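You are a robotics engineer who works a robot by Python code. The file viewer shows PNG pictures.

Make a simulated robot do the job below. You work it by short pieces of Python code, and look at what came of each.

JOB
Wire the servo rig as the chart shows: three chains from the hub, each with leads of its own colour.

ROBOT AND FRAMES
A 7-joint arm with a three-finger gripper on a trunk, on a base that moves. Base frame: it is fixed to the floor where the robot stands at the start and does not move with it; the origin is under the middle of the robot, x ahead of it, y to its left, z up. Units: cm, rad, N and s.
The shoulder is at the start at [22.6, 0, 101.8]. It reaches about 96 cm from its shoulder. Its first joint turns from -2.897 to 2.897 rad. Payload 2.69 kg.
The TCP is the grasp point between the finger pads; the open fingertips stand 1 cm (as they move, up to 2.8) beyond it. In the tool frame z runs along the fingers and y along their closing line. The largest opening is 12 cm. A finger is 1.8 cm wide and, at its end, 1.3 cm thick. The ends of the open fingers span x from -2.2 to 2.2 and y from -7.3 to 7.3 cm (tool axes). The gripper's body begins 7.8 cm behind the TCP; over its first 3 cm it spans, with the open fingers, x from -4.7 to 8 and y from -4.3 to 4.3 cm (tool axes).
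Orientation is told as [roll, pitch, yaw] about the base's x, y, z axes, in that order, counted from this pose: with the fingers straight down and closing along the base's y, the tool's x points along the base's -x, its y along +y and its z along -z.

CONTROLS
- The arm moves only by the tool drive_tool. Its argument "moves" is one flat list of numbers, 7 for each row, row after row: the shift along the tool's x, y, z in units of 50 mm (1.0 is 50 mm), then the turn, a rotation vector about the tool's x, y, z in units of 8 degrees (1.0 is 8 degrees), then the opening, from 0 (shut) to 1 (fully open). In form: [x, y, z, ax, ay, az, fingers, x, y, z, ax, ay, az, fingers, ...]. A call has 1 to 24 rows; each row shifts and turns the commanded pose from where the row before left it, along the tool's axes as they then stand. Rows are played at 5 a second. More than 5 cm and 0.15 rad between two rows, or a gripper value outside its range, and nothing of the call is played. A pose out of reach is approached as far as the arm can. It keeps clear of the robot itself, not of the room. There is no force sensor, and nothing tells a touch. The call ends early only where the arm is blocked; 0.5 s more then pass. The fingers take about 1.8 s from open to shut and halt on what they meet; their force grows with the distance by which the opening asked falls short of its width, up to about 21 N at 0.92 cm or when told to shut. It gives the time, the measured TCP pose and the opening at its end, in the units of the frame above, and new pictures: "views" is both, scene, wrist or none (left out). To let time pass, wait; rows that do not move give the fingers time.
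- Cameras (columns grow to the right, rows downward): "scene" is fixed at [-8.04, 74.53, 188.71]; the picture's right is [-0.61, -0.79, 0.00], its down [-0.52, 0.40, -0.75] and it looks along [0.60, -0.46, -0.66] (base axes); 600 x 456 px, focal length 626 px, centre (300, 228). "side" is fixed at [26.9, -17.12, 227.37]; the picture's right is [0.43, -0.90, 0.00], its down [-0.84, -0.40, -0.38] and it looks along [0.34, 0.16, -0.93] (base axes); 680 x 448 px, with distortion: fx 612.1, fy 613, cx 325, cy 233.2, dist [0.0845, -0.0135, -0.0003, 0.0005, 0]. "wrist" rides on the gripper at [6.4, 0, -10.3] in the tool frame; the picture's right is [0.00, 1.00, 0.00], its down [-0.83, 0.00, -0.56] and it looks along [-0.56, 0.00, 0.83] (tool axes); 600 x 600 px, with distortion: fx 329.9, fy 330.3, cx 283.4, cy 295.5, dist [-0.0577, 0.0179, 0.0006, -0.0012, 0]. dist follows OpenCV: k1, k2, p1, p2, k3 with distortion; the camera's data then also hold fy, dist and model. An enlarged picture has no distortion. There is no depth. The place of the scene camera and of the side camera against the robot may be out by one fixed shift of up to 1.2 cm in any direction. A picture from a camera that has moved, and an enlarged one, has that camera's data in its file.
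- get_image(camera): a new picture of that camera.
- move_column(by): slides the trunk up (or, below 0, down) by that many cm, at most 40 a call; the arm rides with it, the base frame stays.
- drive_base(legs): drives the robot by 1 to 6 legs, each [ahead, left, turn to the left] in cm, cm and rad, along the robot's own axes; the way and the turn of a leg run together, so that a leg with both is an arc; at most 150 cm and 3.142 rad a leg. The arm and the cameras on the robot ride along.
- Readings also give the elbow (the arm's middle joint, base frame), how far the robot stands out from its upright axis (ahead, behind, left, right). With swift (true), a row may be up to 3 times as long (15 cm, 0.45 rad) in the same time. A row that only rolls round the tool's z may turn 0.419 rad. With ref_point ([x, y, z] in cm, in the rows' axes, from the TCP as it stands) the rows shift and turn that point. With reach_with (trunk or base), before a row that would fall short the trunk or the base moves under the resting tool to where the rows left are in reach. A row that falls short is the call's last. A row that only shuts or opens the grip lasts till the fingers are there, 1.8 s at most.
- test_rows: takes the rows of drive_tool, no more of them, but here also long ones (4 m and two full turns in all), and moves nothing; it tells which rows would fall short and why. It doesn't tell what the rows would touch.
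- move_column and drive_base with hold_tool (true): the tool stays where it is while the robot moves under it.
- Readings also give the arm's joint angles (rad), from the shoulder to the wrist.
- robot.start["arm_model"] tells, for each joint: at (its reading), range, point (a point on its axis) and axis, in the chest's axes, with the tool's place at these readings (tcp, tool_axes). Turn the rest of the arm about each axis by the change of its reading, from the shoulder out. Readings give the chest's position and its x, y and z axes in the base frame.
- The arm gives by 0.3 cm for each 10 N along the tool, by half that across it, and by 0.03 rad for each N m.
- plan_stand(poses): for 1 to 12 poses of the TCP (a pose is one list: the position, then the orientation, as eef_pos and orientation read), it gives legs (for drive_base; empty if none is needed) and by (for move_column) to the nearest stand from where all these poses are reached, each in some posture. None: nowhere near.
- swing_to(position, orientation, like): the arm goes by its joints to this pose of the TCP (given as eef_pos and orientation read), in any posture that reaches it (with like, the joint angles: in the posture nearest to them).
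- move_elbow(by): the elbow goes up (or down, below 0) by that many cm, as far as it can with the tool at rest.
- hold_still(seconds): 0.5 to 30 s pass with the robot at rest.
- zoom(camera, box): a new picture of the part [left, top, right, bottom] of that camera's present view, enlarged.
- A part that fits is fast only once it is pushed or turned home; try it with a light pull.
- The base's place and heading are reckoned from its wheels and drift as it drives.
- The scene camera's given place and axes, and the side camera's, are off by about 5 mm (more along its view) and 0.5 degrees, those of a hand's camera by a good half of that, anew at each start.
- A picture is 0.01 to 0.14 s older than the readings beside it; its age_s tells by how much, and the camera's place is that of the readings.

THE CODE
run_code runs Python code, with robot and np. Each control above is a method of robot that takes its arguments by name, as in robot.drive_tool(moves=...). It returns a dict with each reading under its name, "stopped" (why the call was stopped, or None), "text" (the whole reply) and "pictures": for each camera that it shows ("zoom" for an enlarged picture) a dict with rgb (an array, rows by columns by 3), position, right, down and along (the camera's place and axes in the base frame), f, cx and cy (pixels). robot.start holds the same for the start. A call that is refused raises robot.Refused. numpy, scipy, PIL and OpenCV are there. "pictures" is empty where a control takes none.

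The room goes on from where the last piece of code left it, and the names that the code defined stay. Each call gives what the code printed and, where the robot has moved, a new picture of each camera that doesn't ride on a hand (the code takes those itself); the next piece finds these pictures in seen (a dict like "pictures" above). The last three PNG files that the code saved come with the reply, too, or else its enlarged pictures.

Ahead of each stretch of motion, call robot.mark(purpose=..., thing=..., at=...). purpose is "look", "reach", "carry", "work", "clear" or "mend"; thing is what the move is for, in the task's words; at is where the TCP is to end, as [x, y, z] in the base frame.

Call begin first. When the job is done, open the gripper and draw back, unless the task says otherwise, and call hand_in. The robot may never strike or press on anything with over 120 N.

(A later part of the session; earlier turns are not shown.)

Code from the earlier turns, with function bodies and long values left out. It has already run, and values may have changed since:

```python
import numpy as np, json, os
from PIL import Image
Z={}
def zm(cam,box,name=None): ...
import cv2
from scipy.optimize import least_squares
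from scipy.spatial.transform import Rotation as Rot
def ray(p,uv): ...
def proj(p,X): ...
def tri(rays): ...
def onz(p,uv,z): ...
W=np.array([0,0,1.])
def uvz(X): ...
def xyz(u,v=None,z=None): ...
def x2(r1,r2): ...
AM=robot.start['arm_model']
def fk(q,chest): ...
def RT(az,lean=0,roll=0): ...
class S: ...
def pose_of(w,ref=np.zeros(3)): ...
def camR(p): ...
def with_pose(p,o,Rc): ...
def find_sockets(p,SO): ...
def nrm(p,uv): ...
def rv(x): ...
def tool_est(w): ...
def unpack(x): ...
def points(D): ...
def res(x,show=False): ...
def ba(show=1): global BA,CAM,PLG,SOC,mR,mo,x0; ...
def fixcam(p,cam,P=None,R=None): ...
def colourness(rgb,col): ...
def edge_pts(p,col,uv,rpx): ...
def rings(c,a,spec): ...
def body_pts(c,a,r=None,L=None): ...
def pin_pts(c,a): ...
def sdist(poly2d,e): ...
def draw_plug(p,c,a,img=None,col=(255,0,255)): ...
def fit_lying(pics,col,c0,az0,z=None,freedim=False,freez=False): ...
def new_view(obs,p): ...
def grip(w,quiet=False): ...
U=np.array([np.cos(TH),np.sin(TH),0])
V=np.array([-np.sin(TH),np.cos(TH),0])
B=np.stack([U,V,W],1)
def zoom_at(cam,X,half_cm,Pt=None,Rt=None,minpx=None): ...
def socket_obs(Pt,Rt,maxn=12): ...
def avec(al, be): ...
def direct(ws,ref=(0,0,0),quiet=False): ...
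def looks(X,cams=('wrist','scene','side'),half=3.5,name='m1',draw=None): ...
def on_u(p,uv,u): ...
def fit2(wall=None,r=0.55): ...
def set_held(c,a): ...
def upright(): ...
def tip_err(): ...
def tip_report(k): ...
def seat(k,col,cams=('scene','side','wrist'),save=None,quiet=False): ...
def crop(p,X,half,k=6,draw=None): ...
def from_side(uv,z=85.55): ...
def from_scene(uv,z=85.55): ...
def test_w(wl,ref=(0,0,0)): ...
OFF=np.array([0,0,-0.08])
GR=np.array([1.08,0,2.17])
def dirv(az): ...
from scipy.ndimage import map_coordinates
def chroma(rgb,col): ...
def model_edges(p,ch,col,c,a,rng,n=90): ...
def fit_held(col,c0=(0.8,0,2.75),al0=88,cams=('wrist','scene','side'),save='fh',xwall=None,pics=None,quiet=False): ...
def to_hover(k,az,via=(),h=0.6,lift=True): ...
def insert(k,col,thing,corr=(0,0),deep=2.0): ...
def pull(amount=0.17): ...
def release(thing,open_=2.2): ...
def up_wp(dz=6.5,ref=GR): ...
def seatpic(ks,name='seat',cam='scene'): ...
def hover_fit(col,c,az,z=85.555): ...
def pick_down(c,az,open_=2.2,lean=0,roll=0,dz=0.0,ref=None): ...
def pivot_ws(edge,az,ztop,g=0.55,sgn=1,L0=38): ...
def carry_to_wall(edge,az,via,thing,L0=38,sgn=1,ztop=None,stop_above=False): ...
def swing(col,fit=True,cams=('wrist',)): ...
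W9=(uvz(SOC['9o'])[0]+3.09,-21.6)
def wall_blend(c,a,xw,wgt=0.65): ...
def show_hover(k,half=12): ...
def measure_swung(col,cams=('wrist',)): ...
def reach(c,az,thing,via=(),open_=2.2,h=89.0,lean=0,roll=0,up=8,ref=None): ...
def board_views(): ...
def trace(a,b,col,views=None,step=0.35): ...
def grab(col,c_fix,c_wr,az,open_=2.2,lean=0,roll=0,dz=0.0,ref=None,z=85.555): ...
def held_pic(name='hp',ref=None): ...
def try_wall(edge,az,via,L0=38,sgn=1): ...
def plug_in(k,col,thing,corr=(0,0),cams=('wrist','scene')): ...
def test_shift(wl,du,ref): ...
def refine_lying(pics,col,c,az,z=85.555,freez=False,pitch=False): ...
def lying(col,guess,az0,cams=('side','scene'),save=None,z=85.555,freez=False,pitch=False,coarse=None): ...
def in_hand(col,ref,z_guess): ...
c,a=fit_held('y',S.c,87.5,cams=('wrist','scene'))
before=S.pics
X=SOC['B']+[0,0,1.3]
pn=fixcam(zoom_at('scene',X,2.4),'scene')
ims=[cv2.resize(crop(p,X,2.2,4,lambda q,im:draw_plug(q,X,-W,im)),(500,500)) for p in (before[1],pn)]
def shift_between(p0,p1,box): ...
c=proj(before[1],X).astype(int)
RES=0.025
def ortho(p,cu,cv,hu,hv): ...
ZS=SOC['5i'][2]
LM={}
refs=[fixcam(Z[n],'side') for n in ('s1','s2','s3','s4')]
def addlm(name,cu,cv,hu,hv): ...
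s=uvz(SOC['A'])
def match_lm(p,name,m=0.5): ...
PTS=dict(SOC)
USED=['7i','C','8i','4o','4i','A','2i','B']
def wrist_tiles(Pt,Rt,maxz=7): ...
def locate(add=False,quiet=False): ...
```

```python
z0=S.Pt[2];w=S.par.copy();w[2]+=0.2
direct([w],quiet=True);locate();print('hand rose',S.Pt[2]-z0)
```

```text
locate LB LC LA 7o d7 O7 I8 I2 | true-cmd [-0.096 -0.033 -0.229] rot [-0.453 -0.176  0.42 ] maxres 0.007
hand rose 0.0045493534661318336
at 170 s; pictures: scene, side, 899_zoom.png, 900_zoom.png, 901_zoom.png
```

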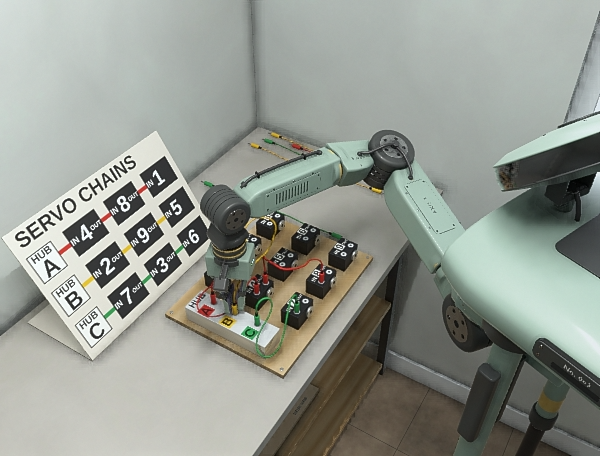

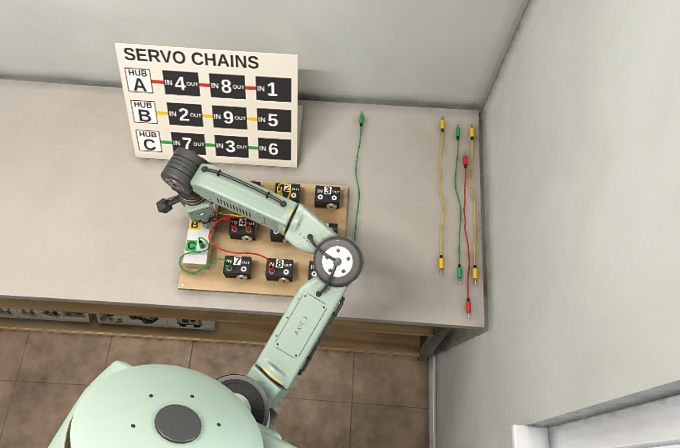

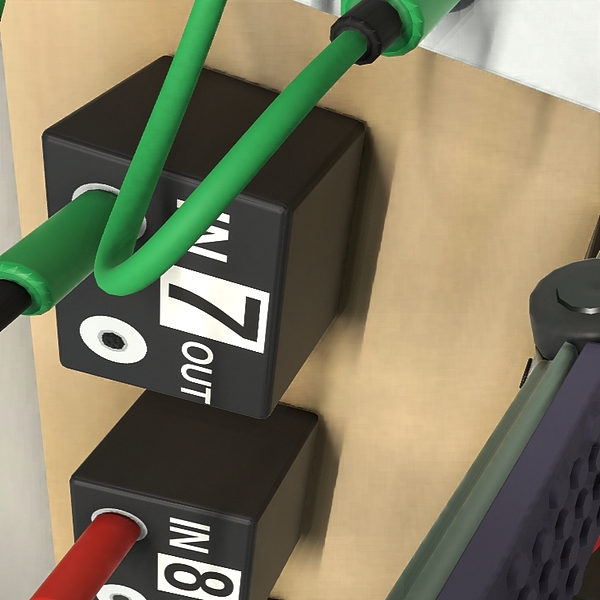

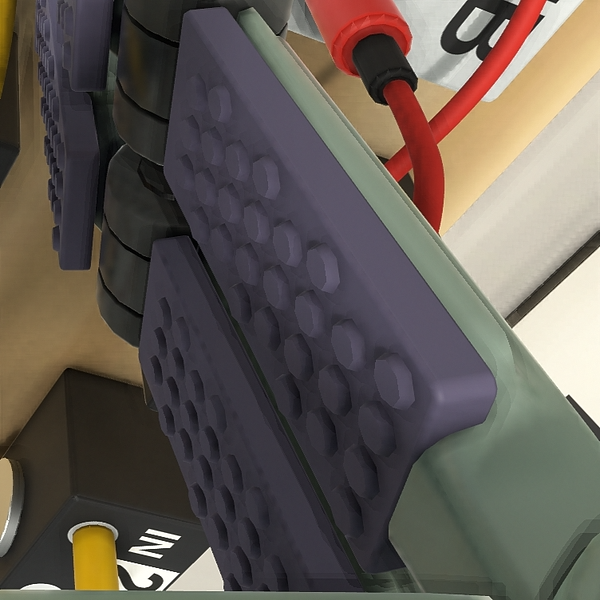

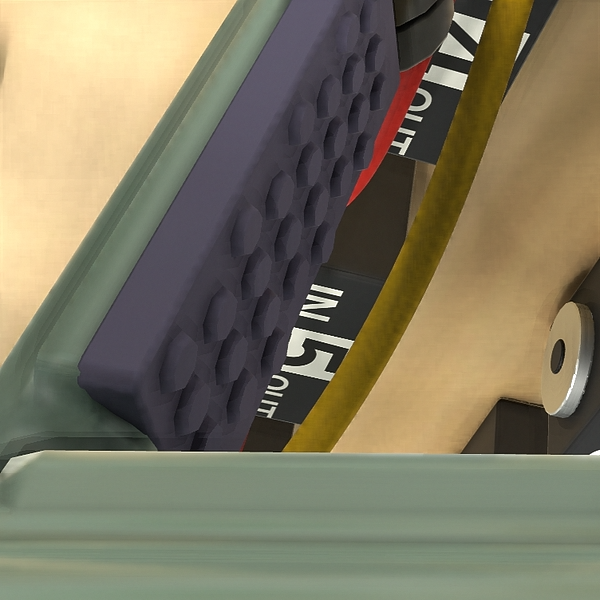

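```python
USED=['7i','C','8i','4o','4i','A','2i','B']
f8=fixcam(Z['s8'],'side');g8=fixcam(Z['c8'],'scene')
print('wall corner',uvz(x2(ray(f8,(486,0)),ray(g8,(187,0)))),uvz(x2(ray(f8,(455,66)),ray(g8,(193,130)))))
print('table corner',uvz(tri([ray(f8,(448,33)),ray(g8,(201,134))])[0]))
for k in ['G1n','Y2n','G3n','R3n','Y3n']: print(k,end=' ');PLG[k],_=lying(k[0].lower(),PLG[k],180,coarse=False)
sp=fixcam(robot.start['pictures']['side'],'side');cp=fixcam(robot.start['pictures']['scene'],'scene')
Image.fromarray(cv2.resize(robot.start['pictures']['scene']['rgb'][0:220,480:600],None,fx=4,fy=4,interpolation=cv2.INTER_CUBIC)).save('a.png')
pz=zm('side',[470,330,680,448],'b')
```

```text
wall corner [117.532 -62.227   0.   ] [117.446 -62.054   0.   ]
table corner [115.891 -60.563  84.977]
G1n plug [ 71.121 -29.064  85.555] az 180.0 pitch 0.0 n [0, 90] med 0.024
Y2n plug [ 70.894 -50.471  85.555] az 179.4 pitch 0.0 n [90, 90] med 0.022
G3n plug [ 68.815 -54.871  85.555] az 179.7 pitch 0.0 n [90, 0] med 0.017
R3n plug [ 60.455 -56.838  85.555] az 180.0 pitch 0.0 n [90, 0] med 0.019
Y3n plug [ 68.901 -58.585  85.555] az 180.0 pitch 0.0 n [90, 0] med 0.012
at 170 s; pictures: a.png, b.png
```

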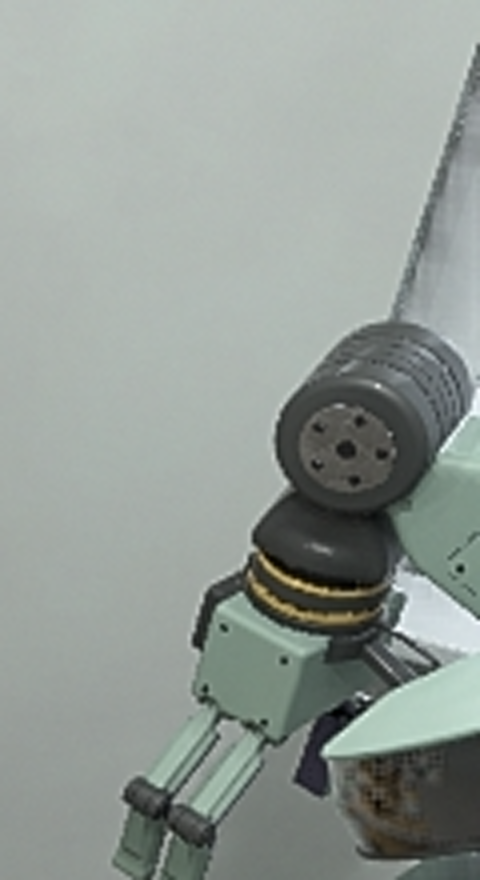

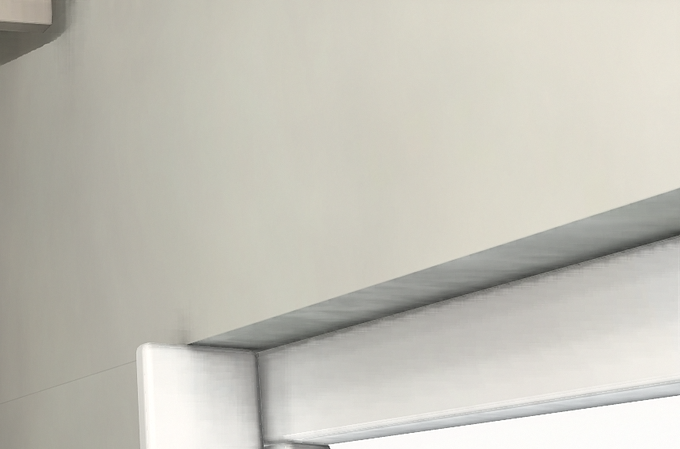

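```python
pz=fixcam(pz,'side')
def on_v(p,uv,v):
    o,d=ray(p,uv);return o+d*(v-o@V)/(d@V)
w0=on_v(pz,(188,345),-62.1);print('window corner',uvz(w0),'sill tip',uvz(onz(pz,(138,349),w0[2])))
def ik(P,R,q0,chest):
    def f(q):
        p,r,_,_=fk(q,chest);return np.r_[p-P,30*Rot.from_matrix(R.T@r).as_rotvec(),0.3*(q-q0)]
    return least_squares(f,q0,bounds=np.array(AM['range']).T).x
ch=S.last['chest position']
for w,q0 in [([60.45,-56.8,85.55,180,0,5,0],[1.3,1.8,-1.45,1.7,1.75,-1.65,0.1]),([60.45,-56.8,85.55,180,0,-5,0],[1.3,1.8,-1.45,1.7,1.75,-1.65,0.1]),([68.9,-58.6,85.55,180,0,-9,0],[1.2,1.8,-1.45,1.5,1.75,-1.65,0.1]),([60,-54,114,180,25,-5,0],[1.3,1.8,-1.2,1.7,1.75,-1.65,0.1])]:
    P,R,_=pose_of(np.array(w,float),GR);q=ik(P,R,np.array(q0),ch);_,_,pts,axs=fk(q,ch)
    print(w,'q',q,'elbow',uvz(pts[3]),'wrist',uvz(pts[5]),'axis6',uvz(axs[5]))
```

```text
window corner [ 32.391 -62.1   107.36 ] sill tip [ 31.98  -59.306 107.36 ]
[60.45, -56.8, 85.55, 180, 0, 5, 0] q [ 1.389  1.75  -1.517  1.533  1.662 -1.612 -0.218] elbow [ 27.186 -43.555 108.4  ] wrist [ 61.53  -54.55  111.161] axis6 [-0.216 -0.973  0.085]
[60.45, -56.8, 85.55, 180, 0, -5, 0] q [ 1.338  1.703 -1.488  1.357  1.767 -1.708 -0.327] elbow [ 28.954 -43.916 106.863] wrist [ 61.528 -59.029 111.163] axis6 [-0.321 -0.944 -0.082]
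[68.9, -58.6, 85.55, 180, 0, -9, 0] q [ 1.021  1.688 -1.503  0.889  1.76  -1.77  -0.47 ] elbow [ 40.199 -42.618 106.249] wrist [ 69.973 -62.604 110.944] axis6 [-0.453 -0.881 -0.139]
[60, -54, 114, 180, 25, -5, 0] q [ 1.408  1.877 -0.942  1.219  1.943 -1.869 -0.272] elbow [ 26.198 -41.694 114.648] wrist [ 50.112 -56.059 137.665] axis6 [-0.244 -0.95  -0.197]
at 170 s; pictures: none, as the robot has not moved
```

```python
for X in ([68.1,-42.2,114.6],[68.1,-46.2,114.6],[68.1,-38.2,114.6],[68.1,-47.2,114.6]): print(proj(sp,xyz(X)))
```

```text
[425.21  224.889]
[445.494 226.198]
[405.014 223.583]
[450.579 226.526]
at 170 s; pictures: none, as the robot has not moved
```

```python
release('yellow lead in hub B')
c1f=PLG['R3n'].copy()
reach(c1f,180,'red lead, first plug',via=[(78,-8,108,130,0,0,1.8),(66,-42,100,170,0,4,1.8),(61,-54,93,180,0,5,1.8)],open_=1.8,roll=3.5,up=11)
c1,az1=hover_fit('r',c1f,180)
seatpic(['B','2i'])
bv=board_views();trace('B','2i','y');trace('4o','8i','r')
Image.fromarray(np.concatenate([bv[0]['rgb'][:449],bv[1]['rgb'][:449]],1)).save('m1.png')
```

```text
rows 21
t 176.0 uvz [ 61.304 -56.813  91.21 ] err [-0.231 -0.108  0.044] rot err [-0.062 -0.274  0.213] grip 1.83 q [1.381, 1.756, -1.443, 1.485, 1.686, -1.693, -0.243] elbow [ 27.288 -43.549 108.65 ] chest [21.11, 3.24, 101.8] stopped None
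locate  | true-cmd [ 0.    0.   -0.08] rot [0. 0. 0.] maxres None
plug [ 60.677 -56.686  85.555] az 180.4 pitch 0.0 n [85] med 0.01
wrist - fixed [0.223 0.152 0.   ] 0.4
B 2i no trace
4o 8i len 34.6 (74.5,-3.4,94.0) (74.5,-3.0,96.4) (73.9,-2.3,98.6) (73.1,-1.0,100.5) (72.0,0.5,102.2) (70.3,1.8,103.5) (68.1,2.5,104.2) (65.8,2.1,104.0) (64.6,0.2,103.0) (64.4,-1.9,101.9) (64.6,-4.1,100.8) (65.1,-6.2,99.6) (65.4,-8.1,98.0) (64.9,-9.7,96.3) (64.4,-10.1,94.0)
at 176 s; pictures: scene, side, hv.png, seat.png, m1.png
```

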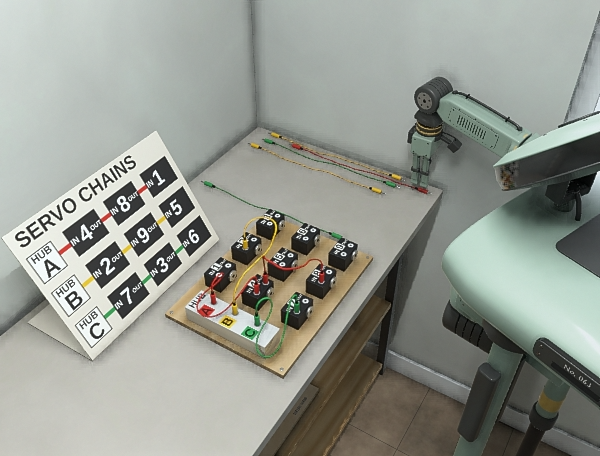

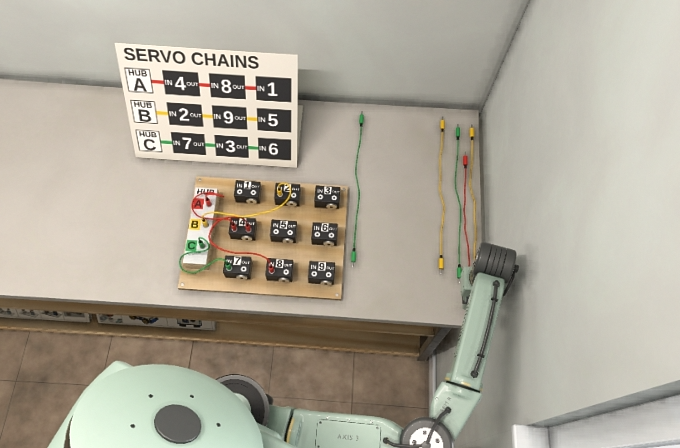

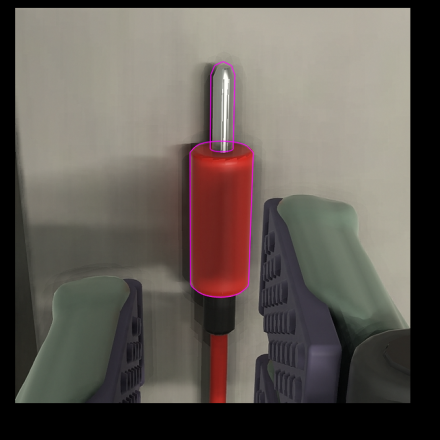

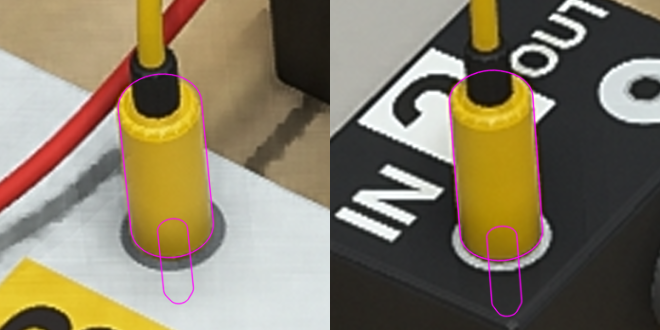

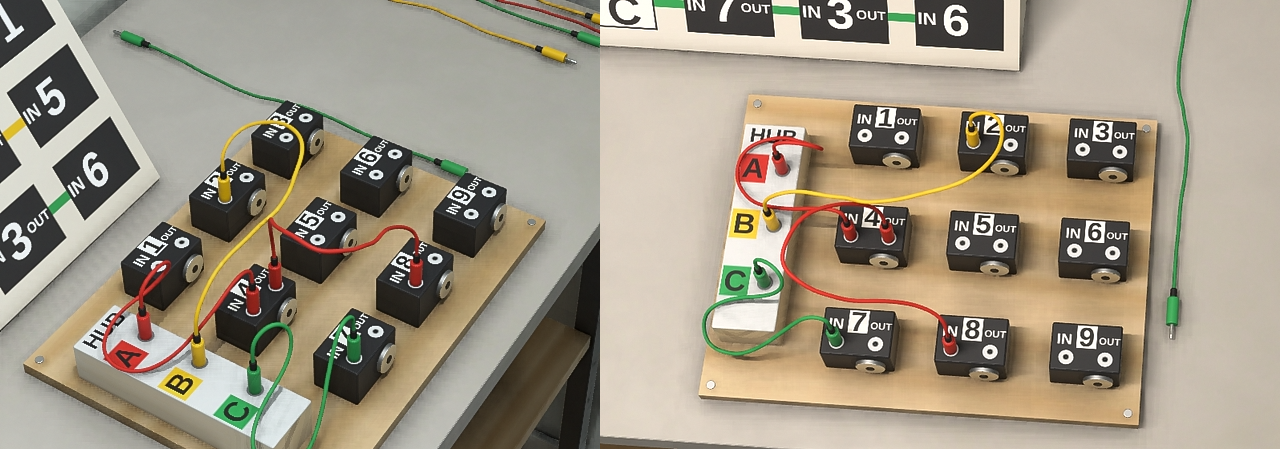

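```python
grab('r',c1f,c1,az1,open_=1.8,roll=3.5,dz=0.06)
via=[[62,-55.5,97,180,8,6,0],[70,-54,112,180,22,6,0],[75,-52,122,180,34,5,0],[75,-43,121,180,36,0,0],[72,-35,108,180,36,0,0],[70.8,-24,98,180,38,0,0]]
print(try_wall(W9,180,via))
```

```text
plug - grip point [ 0.157  0.027 -0.319] az 180.2 ez -0.11
t 177.9 uvz [ 61.538 -56.539  87.68 ] err [-0.265  0.06  -0.182] rot err [-0.119 -0.032  0.43 ] grip 1.09 q [1.381, 1.705, -1.471, 1.513, 1.642, -1.663, -0.222] elbow [ 27.027 -44.059 106.4  ] chest [21.08, 3.25, 101.81] stopped None
(23, 'every row is in reach')
at 178 s; pictures: scene, side, hv.png, hp.png
```

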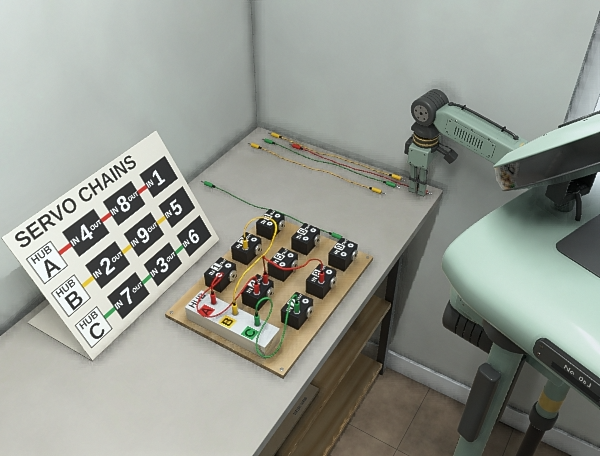

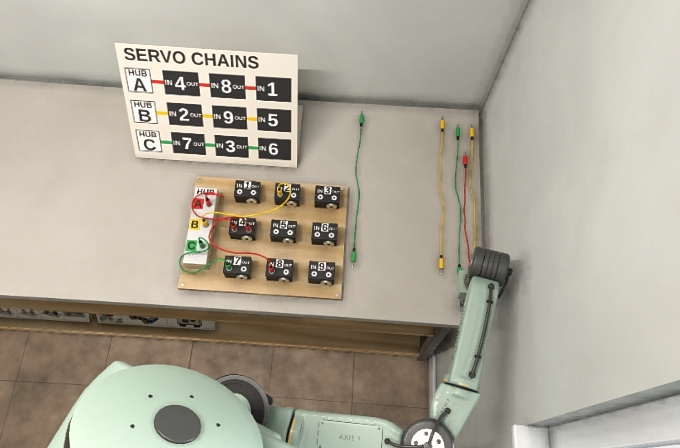

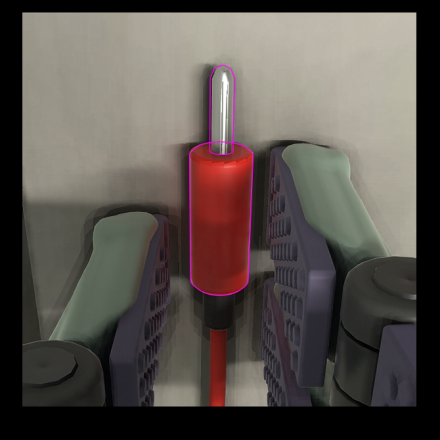

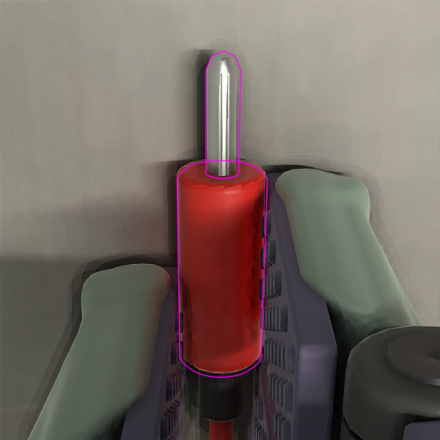

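```python
carry_to_wall(W9,180,via,'red lead, first plug to servo 8 OUT',stop_above=True)
LK=looks(xyz(76,-36,88),('scene','side'),half=28)
```

```text
rows 22
t 182.8 uvz [ 69.772 -21.337  96.32 ] err [-0.169  0.263 -0.094] rot err [-0.161  0.069  0.381] grip 1.09 q [1.367, 1.721, -1.15, 2.442, 1.525, -1.243, 0.82] elbow [ 27.74  -43.851 108.09 ] chest [21.23, 3.22, 101.42] stopped None
locate 5i 5o 6o 9i 9o d2 d5 I5 O5 O6 O8 d9 I9 O9 O4 1i 1o | true-cmd [-0.283  0.296 -0.055] rot [-0.086  0.102  0.281] maxres 0.029
at 183 s; pictures: scene, side, m1.png
```

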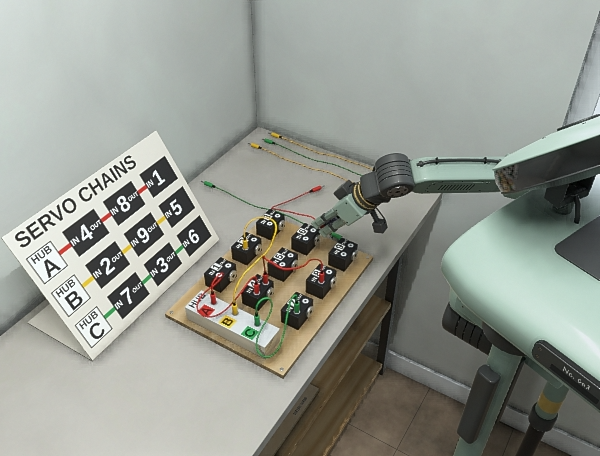

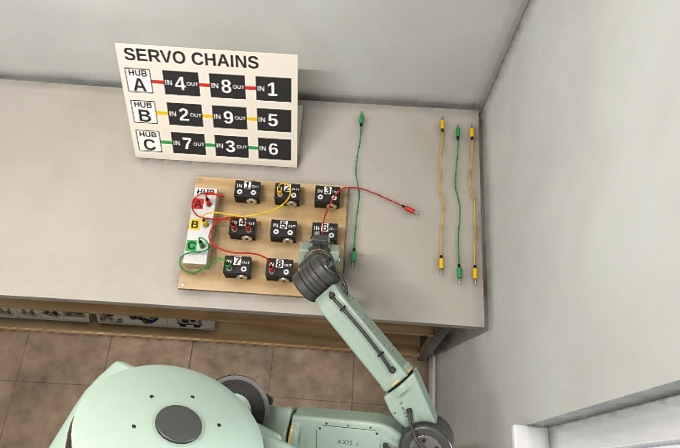

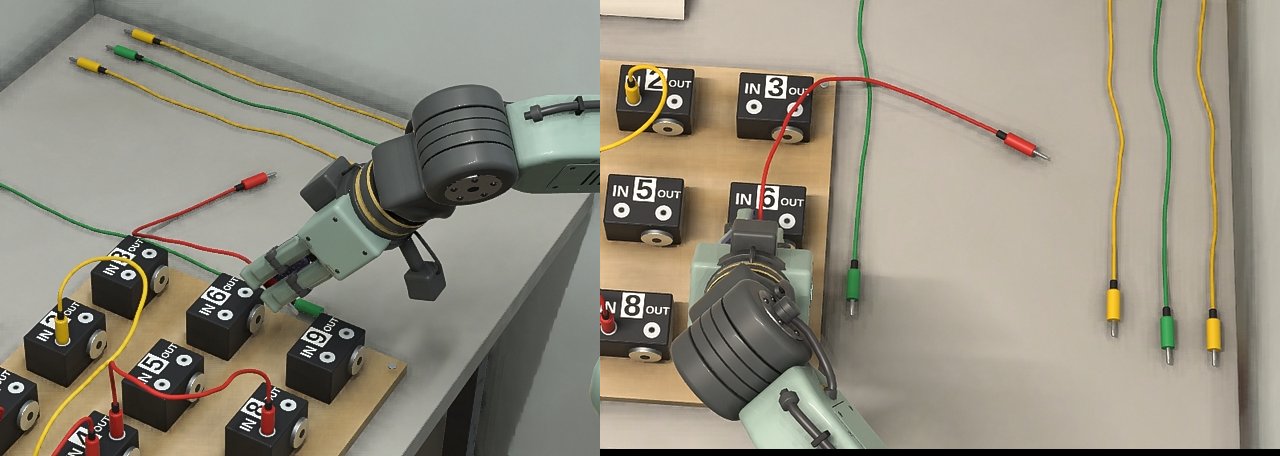

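```python
swing('r',fit=False);measure_swung('r')
robot.mark(purpose='carry',thing='red lead, first plug to servo 8 OUT',at=list(SOC['8o']+[0,0,6]))
to_hover('8o',118,via=[(66.2,-18,ZS+1.5,148)],h=0.5)
show_hover('8o')
```

```text
t 186.3 uvz [ 68.864 -21.748  94.68 ] err [-0.078  0.003  0.032] rot err [ 0.    -0.344  0.139] grip 1.09 q [1.059, 1.897, -1.316, 2.032, 1.972, -1.639, 0.663] elbow [ 38.371 -41.118 114.   ] chest [21.19, 3.18, 101.82] stopped None
locate 9i 9o I9 O9 8o d8 I8 O8 3i 3o 1o 5i 5o d5 I5 d3 I3 O3 1i d1 I1 O1 | true-cmd [-0.144 -0.053  0.063] rot [ 0.007 -0.298  0.08 ] maxres 0.015
pin by wall [0.916 0.203 5.107]
held c [ 0.807 -0.004  2.673] alpha,beta [87.8  0.3] tip [0.911 0.011 5.371] n [78] med 0.017
mono x 0.901 wall x 0.936 -> c [ 0.827 -0.004  2.625] tip [0.93  0.011 5.323]
rows 11
t 188.9 uvz [ 64.606 -14.077  96.03 ] err [-0.274 -0.056 -0.101] rot err [0.027 0.462 0.083] grip 1.09 q [0.995, 1.937, -1.21, 2.199, 2.056, -1.644, 2.0] elbow [ 40.303 -39.911 115.67 ] chest [21.11, 3.28, 101.6] stopped None
locate 5i I8 2o 5o d5 I5 O5 3i O2 I3 | true-cmd [-0.198  0.032 -0.021] rot [-0.001  0.326  0.009] maxres 0.009
tip - socket [-0.212  0.059  0.563] axis [-0.005  0.01  -1.   ]
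at 189 s; pictures: scene, side, fh.png, m1.png
```

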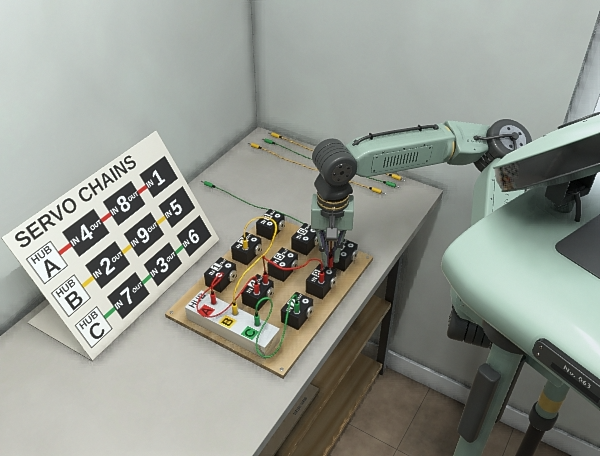

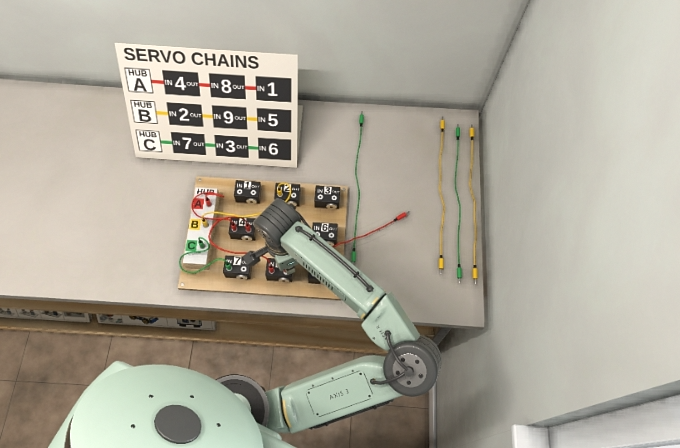

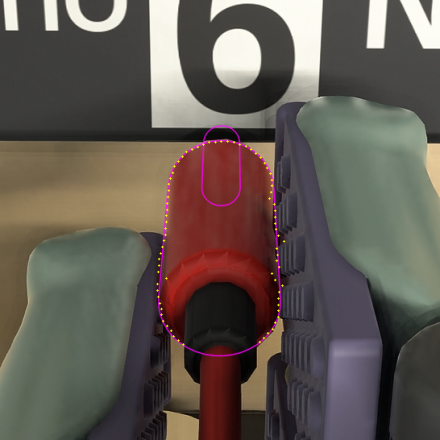

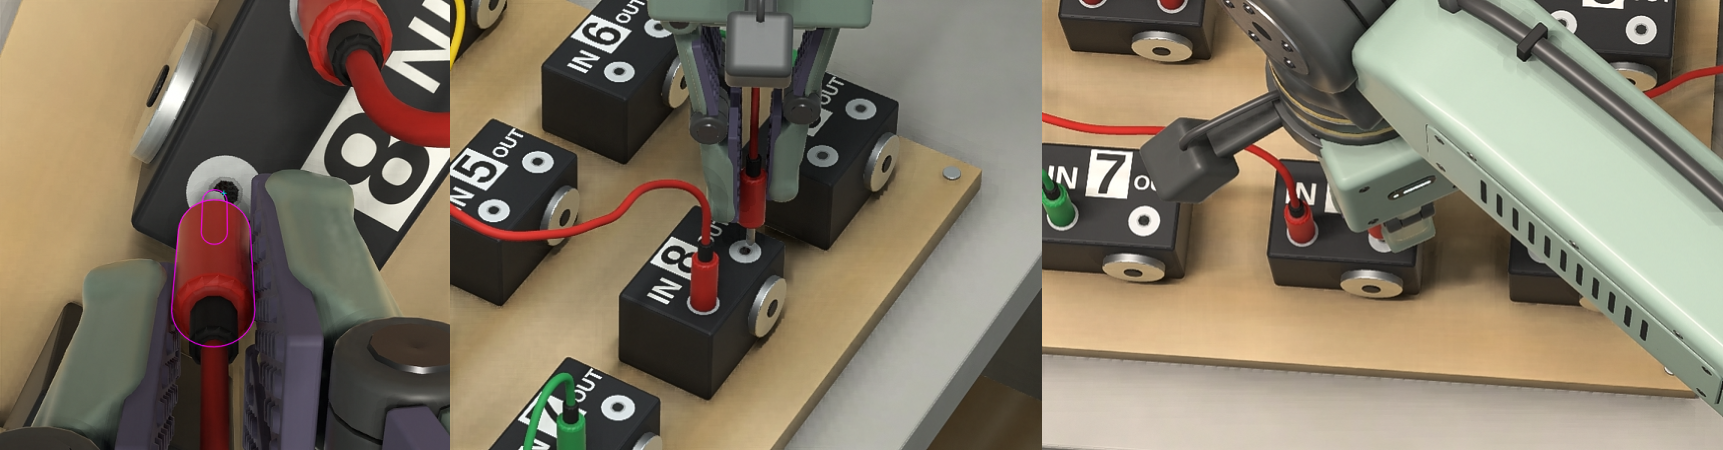

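```python
S.P=S.P-0.16*U;S.par[:3]=uvz(S.P)
locate(quiet=True)
c,a=fit_held('r',S.c,88,cams=('wrist','scene'))
if np.linalg.norm(c+a*2.7-S.tip)<0.2: set_held((c+S.c)/2,a+S.a)
print(plug_in('8o','r','red lead: plug into servo 8 OUT'));USED.append('8o')
c2,az2=lying('r',from_side((402,216)),300,save='m1',freez=True,pitch=True)
```

```text
held c [ 0.771 -0.022  2.742] alpha,beta [87.   0.8] tip [0.914 0.017 5.438] n [76, 82] med 0.034
locate 5i 5o I8 2o O2 d5 I5 O5 I3 | true-cmd [-0.045  0.011  0.564] rot [-0.415  0.136  0.074] maxres 0.009
tip - socket [ 0.033 -0.013 -1.442] axis [ 0.009  0.    -1.   ]
held c [ 0.81  -0.006  2.654] alpha,beta [87.8  0.4] tip [0.913 0.013 5.352] n [77, 82] med 0.019
lag 0.56 shoulder over socket [ 0.022 -0.009 -0.013]
pull: hand rose 0.009 lag -0.16
True
plug [ 85.7   -41.253  79.223] az 304.4 pitch 4.6 n [90, 0] med 0.002
at 191 s; pictures: scene, side, fh.png, m1.png
```

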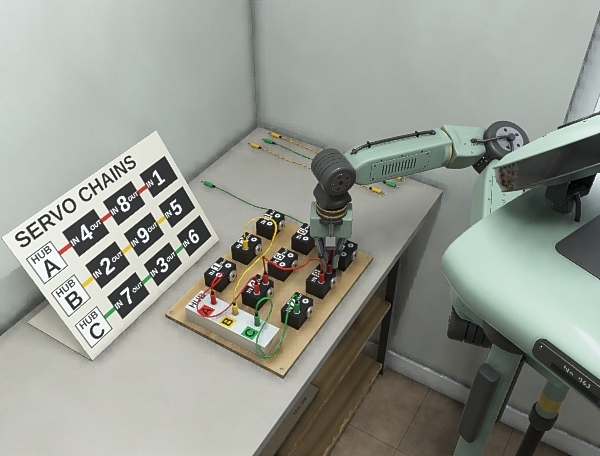

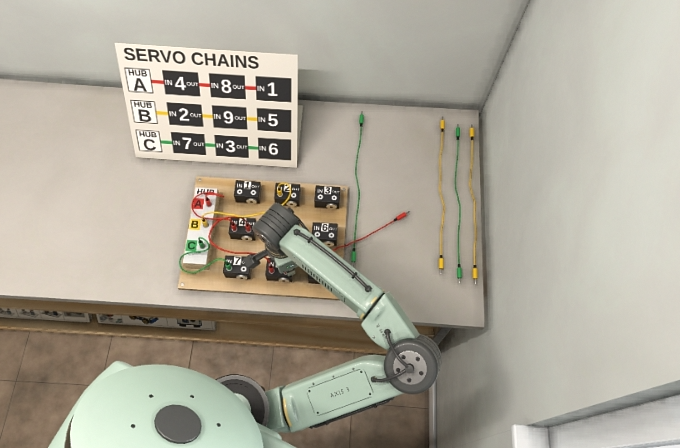

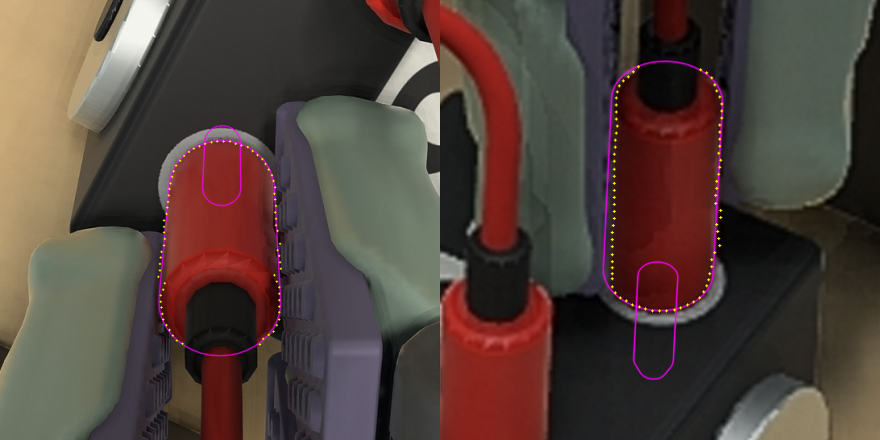

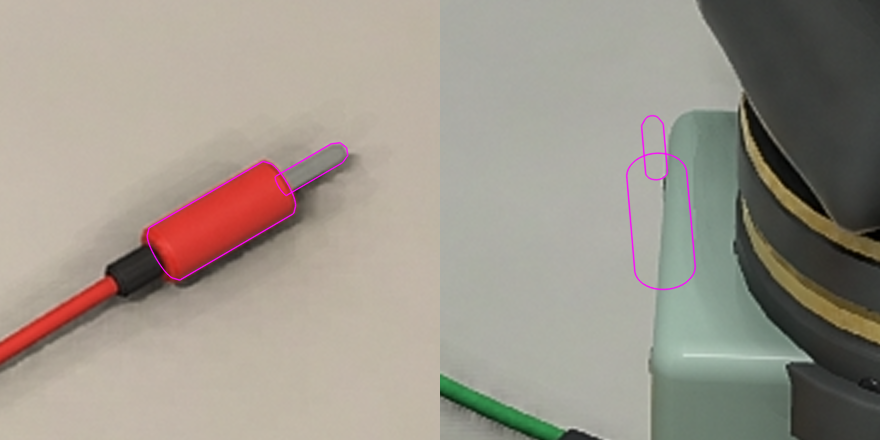

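```python
c2f,az2=lying('r',from_side((402,216)),305,('side',))
release('red lead in servo 8 OUT')
cu=uvz(c2f)
reach(c2f,az2,'red lead, second plug',via=[(72,-26,102,200),(cu[0]-1,cu[1]+1.5,95,285)])
c2,az2=hover_fit('r',c2f,az2)
assert S.fitq[0]>60
seatpic(['8o','8i'])
grab('r',c2f,c2,az2)
```

```text
plug [ 82.78  -40.535  85.555] az 305.9 pitch 0.0 n [90] med 0.012
rows 26
t 197.5 uvz [ 82.061 -39.686  91.14 ] err [-0.085 -0.026 -0.03 ] rot err [ 0.116 -0.286  0.445] grip 2.2 q [0.819, 1.703, -1.401, 1.271, 1.655, -1.773, -2.087] elbow [ 46.762 -39.89  107.15 ] chest [21.13, 3.34, 101.98] stopped None
locate 3o d3 I3 O3 | true-cmd [ 0.001 -0.09   0.087] rot [ 0.014 -0.159  0.201] maxres 0.004
plug [ 82.819 -40.531  85.555] az 305.9 pitch 0.0 n [85] med 0.014
wrist - fixed [0.039 0.004 0.   ] 0.0
plug - grip point [-0.066  0.051 -0.289] az 306.1 ez -0.06
t 199.4 uvz [ 82.101 -39.584  87.6  ] err [ 0.002 -0.018 -0.154] rot err [ 0.    -0.115  0.144] grip 1.06 q [0.836, 1.663, -1.438, 1.312, 1.63, -1.723, -2.079] elbow [ 46.337 -40.326 105.26 ] chest [21.16, 3.22, 101.84] stopped None
at 199 s; pictures: scene, side, seat.png, hv.png, hp.png
```

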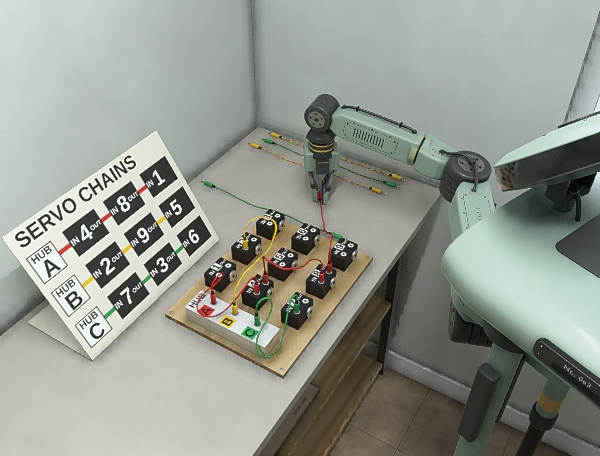

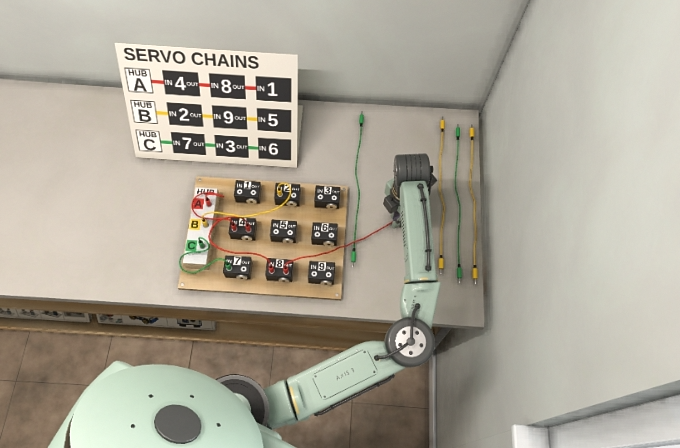

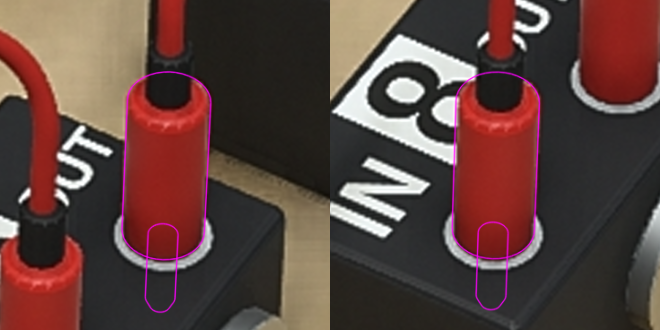

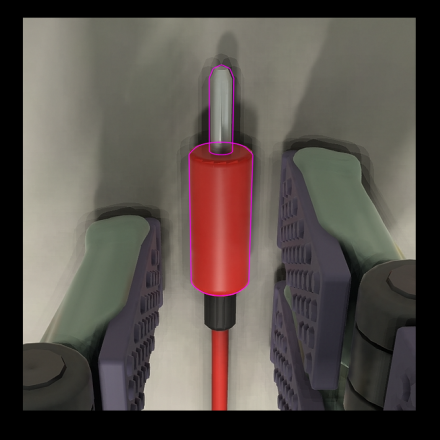

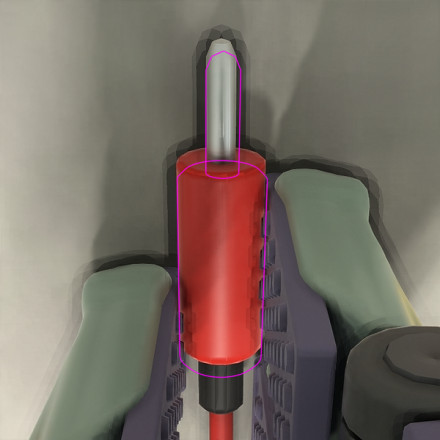

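```python
W6L=(75.4,uvz(SOC['6i'])[1]+1.32)
carry_to_wall(W6L,270,[(80,-33,97,295,12),(76,-21,101,275,32)],'red lead, second plug to servo 1 IN',stop_above=True)
LK=looks(xyz(73,-13,94),('wrist','scene','side'),half=13)
```

```text
rows 11
t 202.0 uvz [ 75.285 -16.312  96.44 ] err [-0.115 -0.004  0.026] rot err [ 0.316  0.013 -0.035] grip 1.06 q [0.967, 1.672, -1.323, 1.733, 2.306, -1.492, -1.096] elbow [ 41.842 -42.261 105.98 ] chest [21.16, 3.22, 101.87] stopped None
locate 1i 1o 2o 7o d1 d2 I2 O2 O5 I6 d8 I8 I7 O7 O8 | true-cmd [-0.061 -0.141 -0.011] rot [ 0.426  0.03  -0.111] maxres 0.011
at 202 s; pictures: scene, side, m1.png
```

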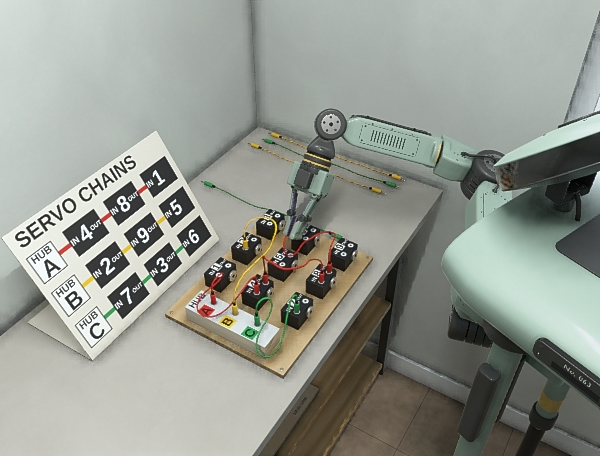

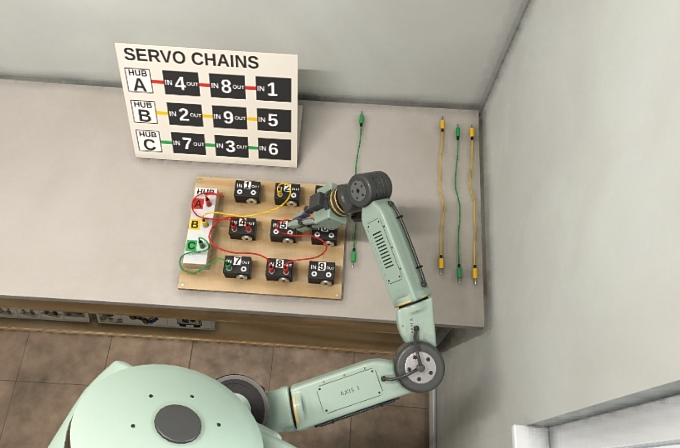

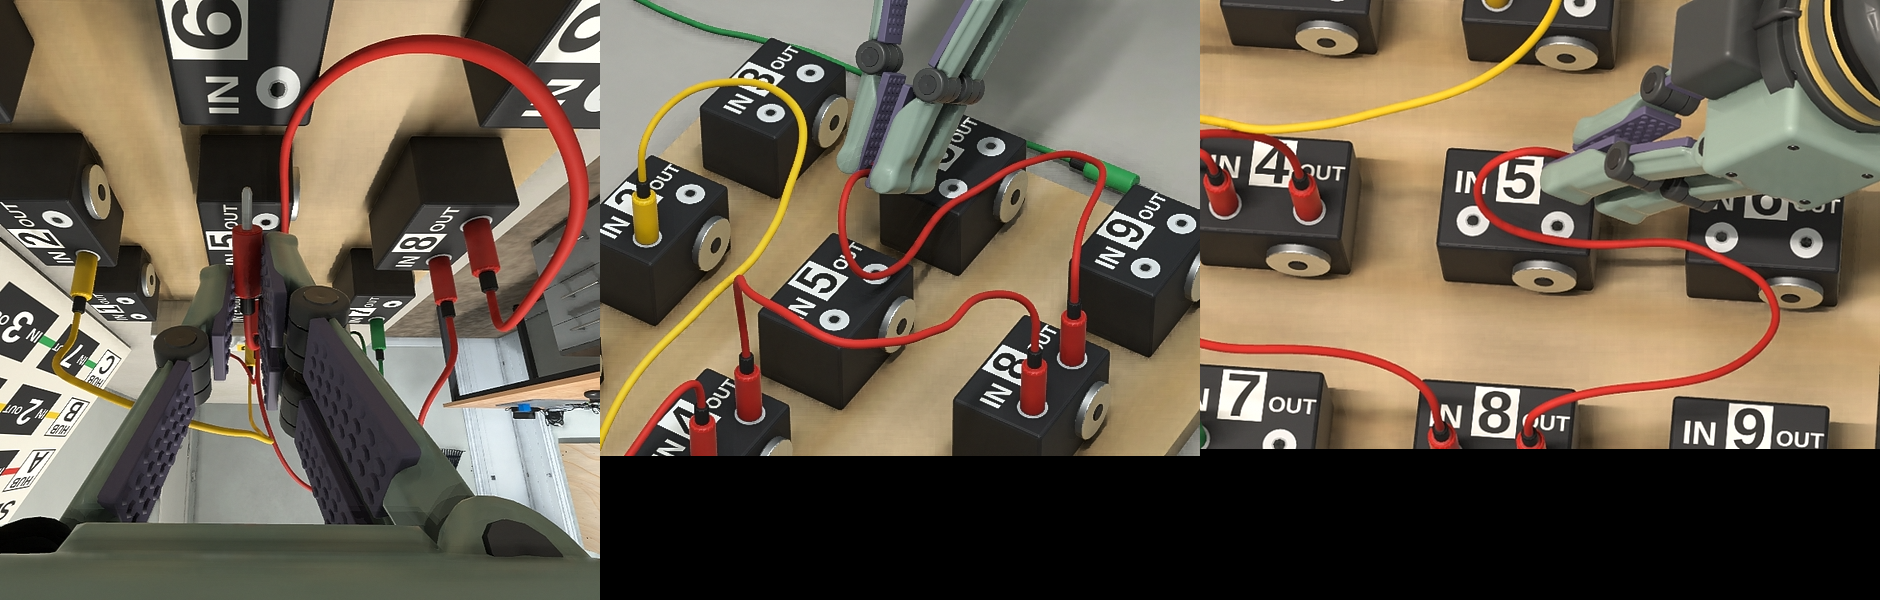

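```python
swing('r',fit=False);measure_swung('r')
assert abs(S.tip[0]-0.9)<0.25 and S.c[2]<3.1
robot.mark(purpose='carry',thing='red lead, second plug to servo 1 IN',at=list(SOC['1i']+[0,0,6]))
s=uvz(SOC['1i'])
lean,roll=upright()
print(test_w([[75,-13,ZS+8,305,0,0,0],[78.5,-5,ZS+10,345,0,0,0],[s[0],s[1],ZS+6,378,0,0,0],[s[0],s[1],ZS-2,380,0,0,0]],S.tip))
```

```text
t 204.9 uvz [ 75.247 -17.358  94.63 ] err [-0.175  0.022  0.004] rot err [ 0.63  -0.401  0.015] grip 1.06 q [0.833, 1.932, -1.4, 1.862, 1.963, -1.609, -0.867] elbow [ 45.475 -38.001 114.85 ] chest [21.07, 3.28, 101.73] stopped None
locate 2o 6o d6 I6 O6 3i 3o O2 I3 9o I9 O9 I5 O8 d8 I8 | true-cmd [-0.142  0.046  0.101] rot [ 0.542 -0.317 -0.057] maxres 0.016
pin by wall [ 1.036 -0.071  5.122]
held c [ 0.786 -0.007  2.912] alpha,beta [83.8 -0.2] tip [ 1.077 -0.016  5.597] n [78] med 0.041
mono x 1.026 wall x 1.056 -> c [ 0.8   -0.007  2.877] tip [ 1.091 -0.017  5.561]
('every row is in reach', [0, 1, 2, 3])
at 205 s; pictures: scene, side, fh.png
```

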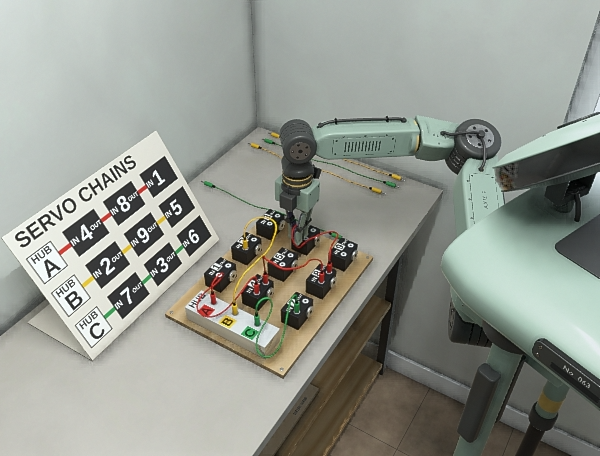

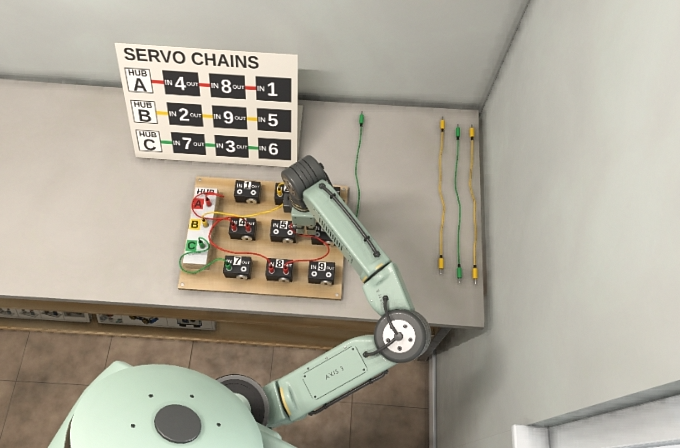

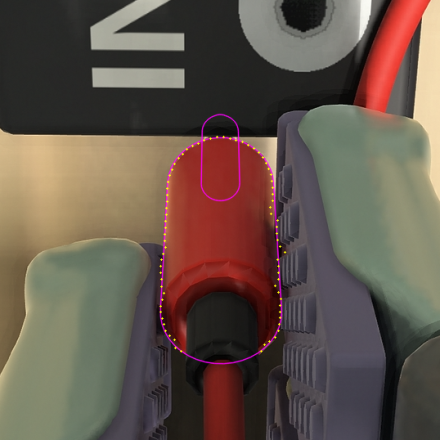

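```python
to_hover('1i',380,via=[(75,-14,ZS+7.5,300),(78.5,-5,ZS+10,345),(s[0],s[1],ZS+5.5,378)],h=0.5)
c,a=fit_held('r',S.c,84,cams=('wrist','scene'))
show_hover('1i',half=14)
```

```text
rows 18
t 208.9 uvz [84.034 -0.124 96.61 ] err [ 0.008 -0.048  0.187] rot err [0.199 0.255 0.321] grip 1.06 q [0.201, 1.824, -1.386, 1.405, 1.841, -1.878, -2.588] elbow [ 61.45  -23.695 111.55 ] chest [21.06, 3.27, 101.74] stopped None
locate 1o d1 I1 O1 LA 2o 3i d2 I2 O2 I8 | true-cmd [-0.01  -0.033  0.203] rot [0.179 0.207 0.2  ] maxres 0.018
tip - socket [ 0.005 -0.014  0.785] axis [ 0.011 -0.003 -1.   ]
held c [ 0.797 -0.006  2.876] alpha,beta [85.   0.2] tip [1.033 0.002 5.565] n [78, 8] med 0.051
at 209 s; pictures: scene, side, fh.png, m1.png
```

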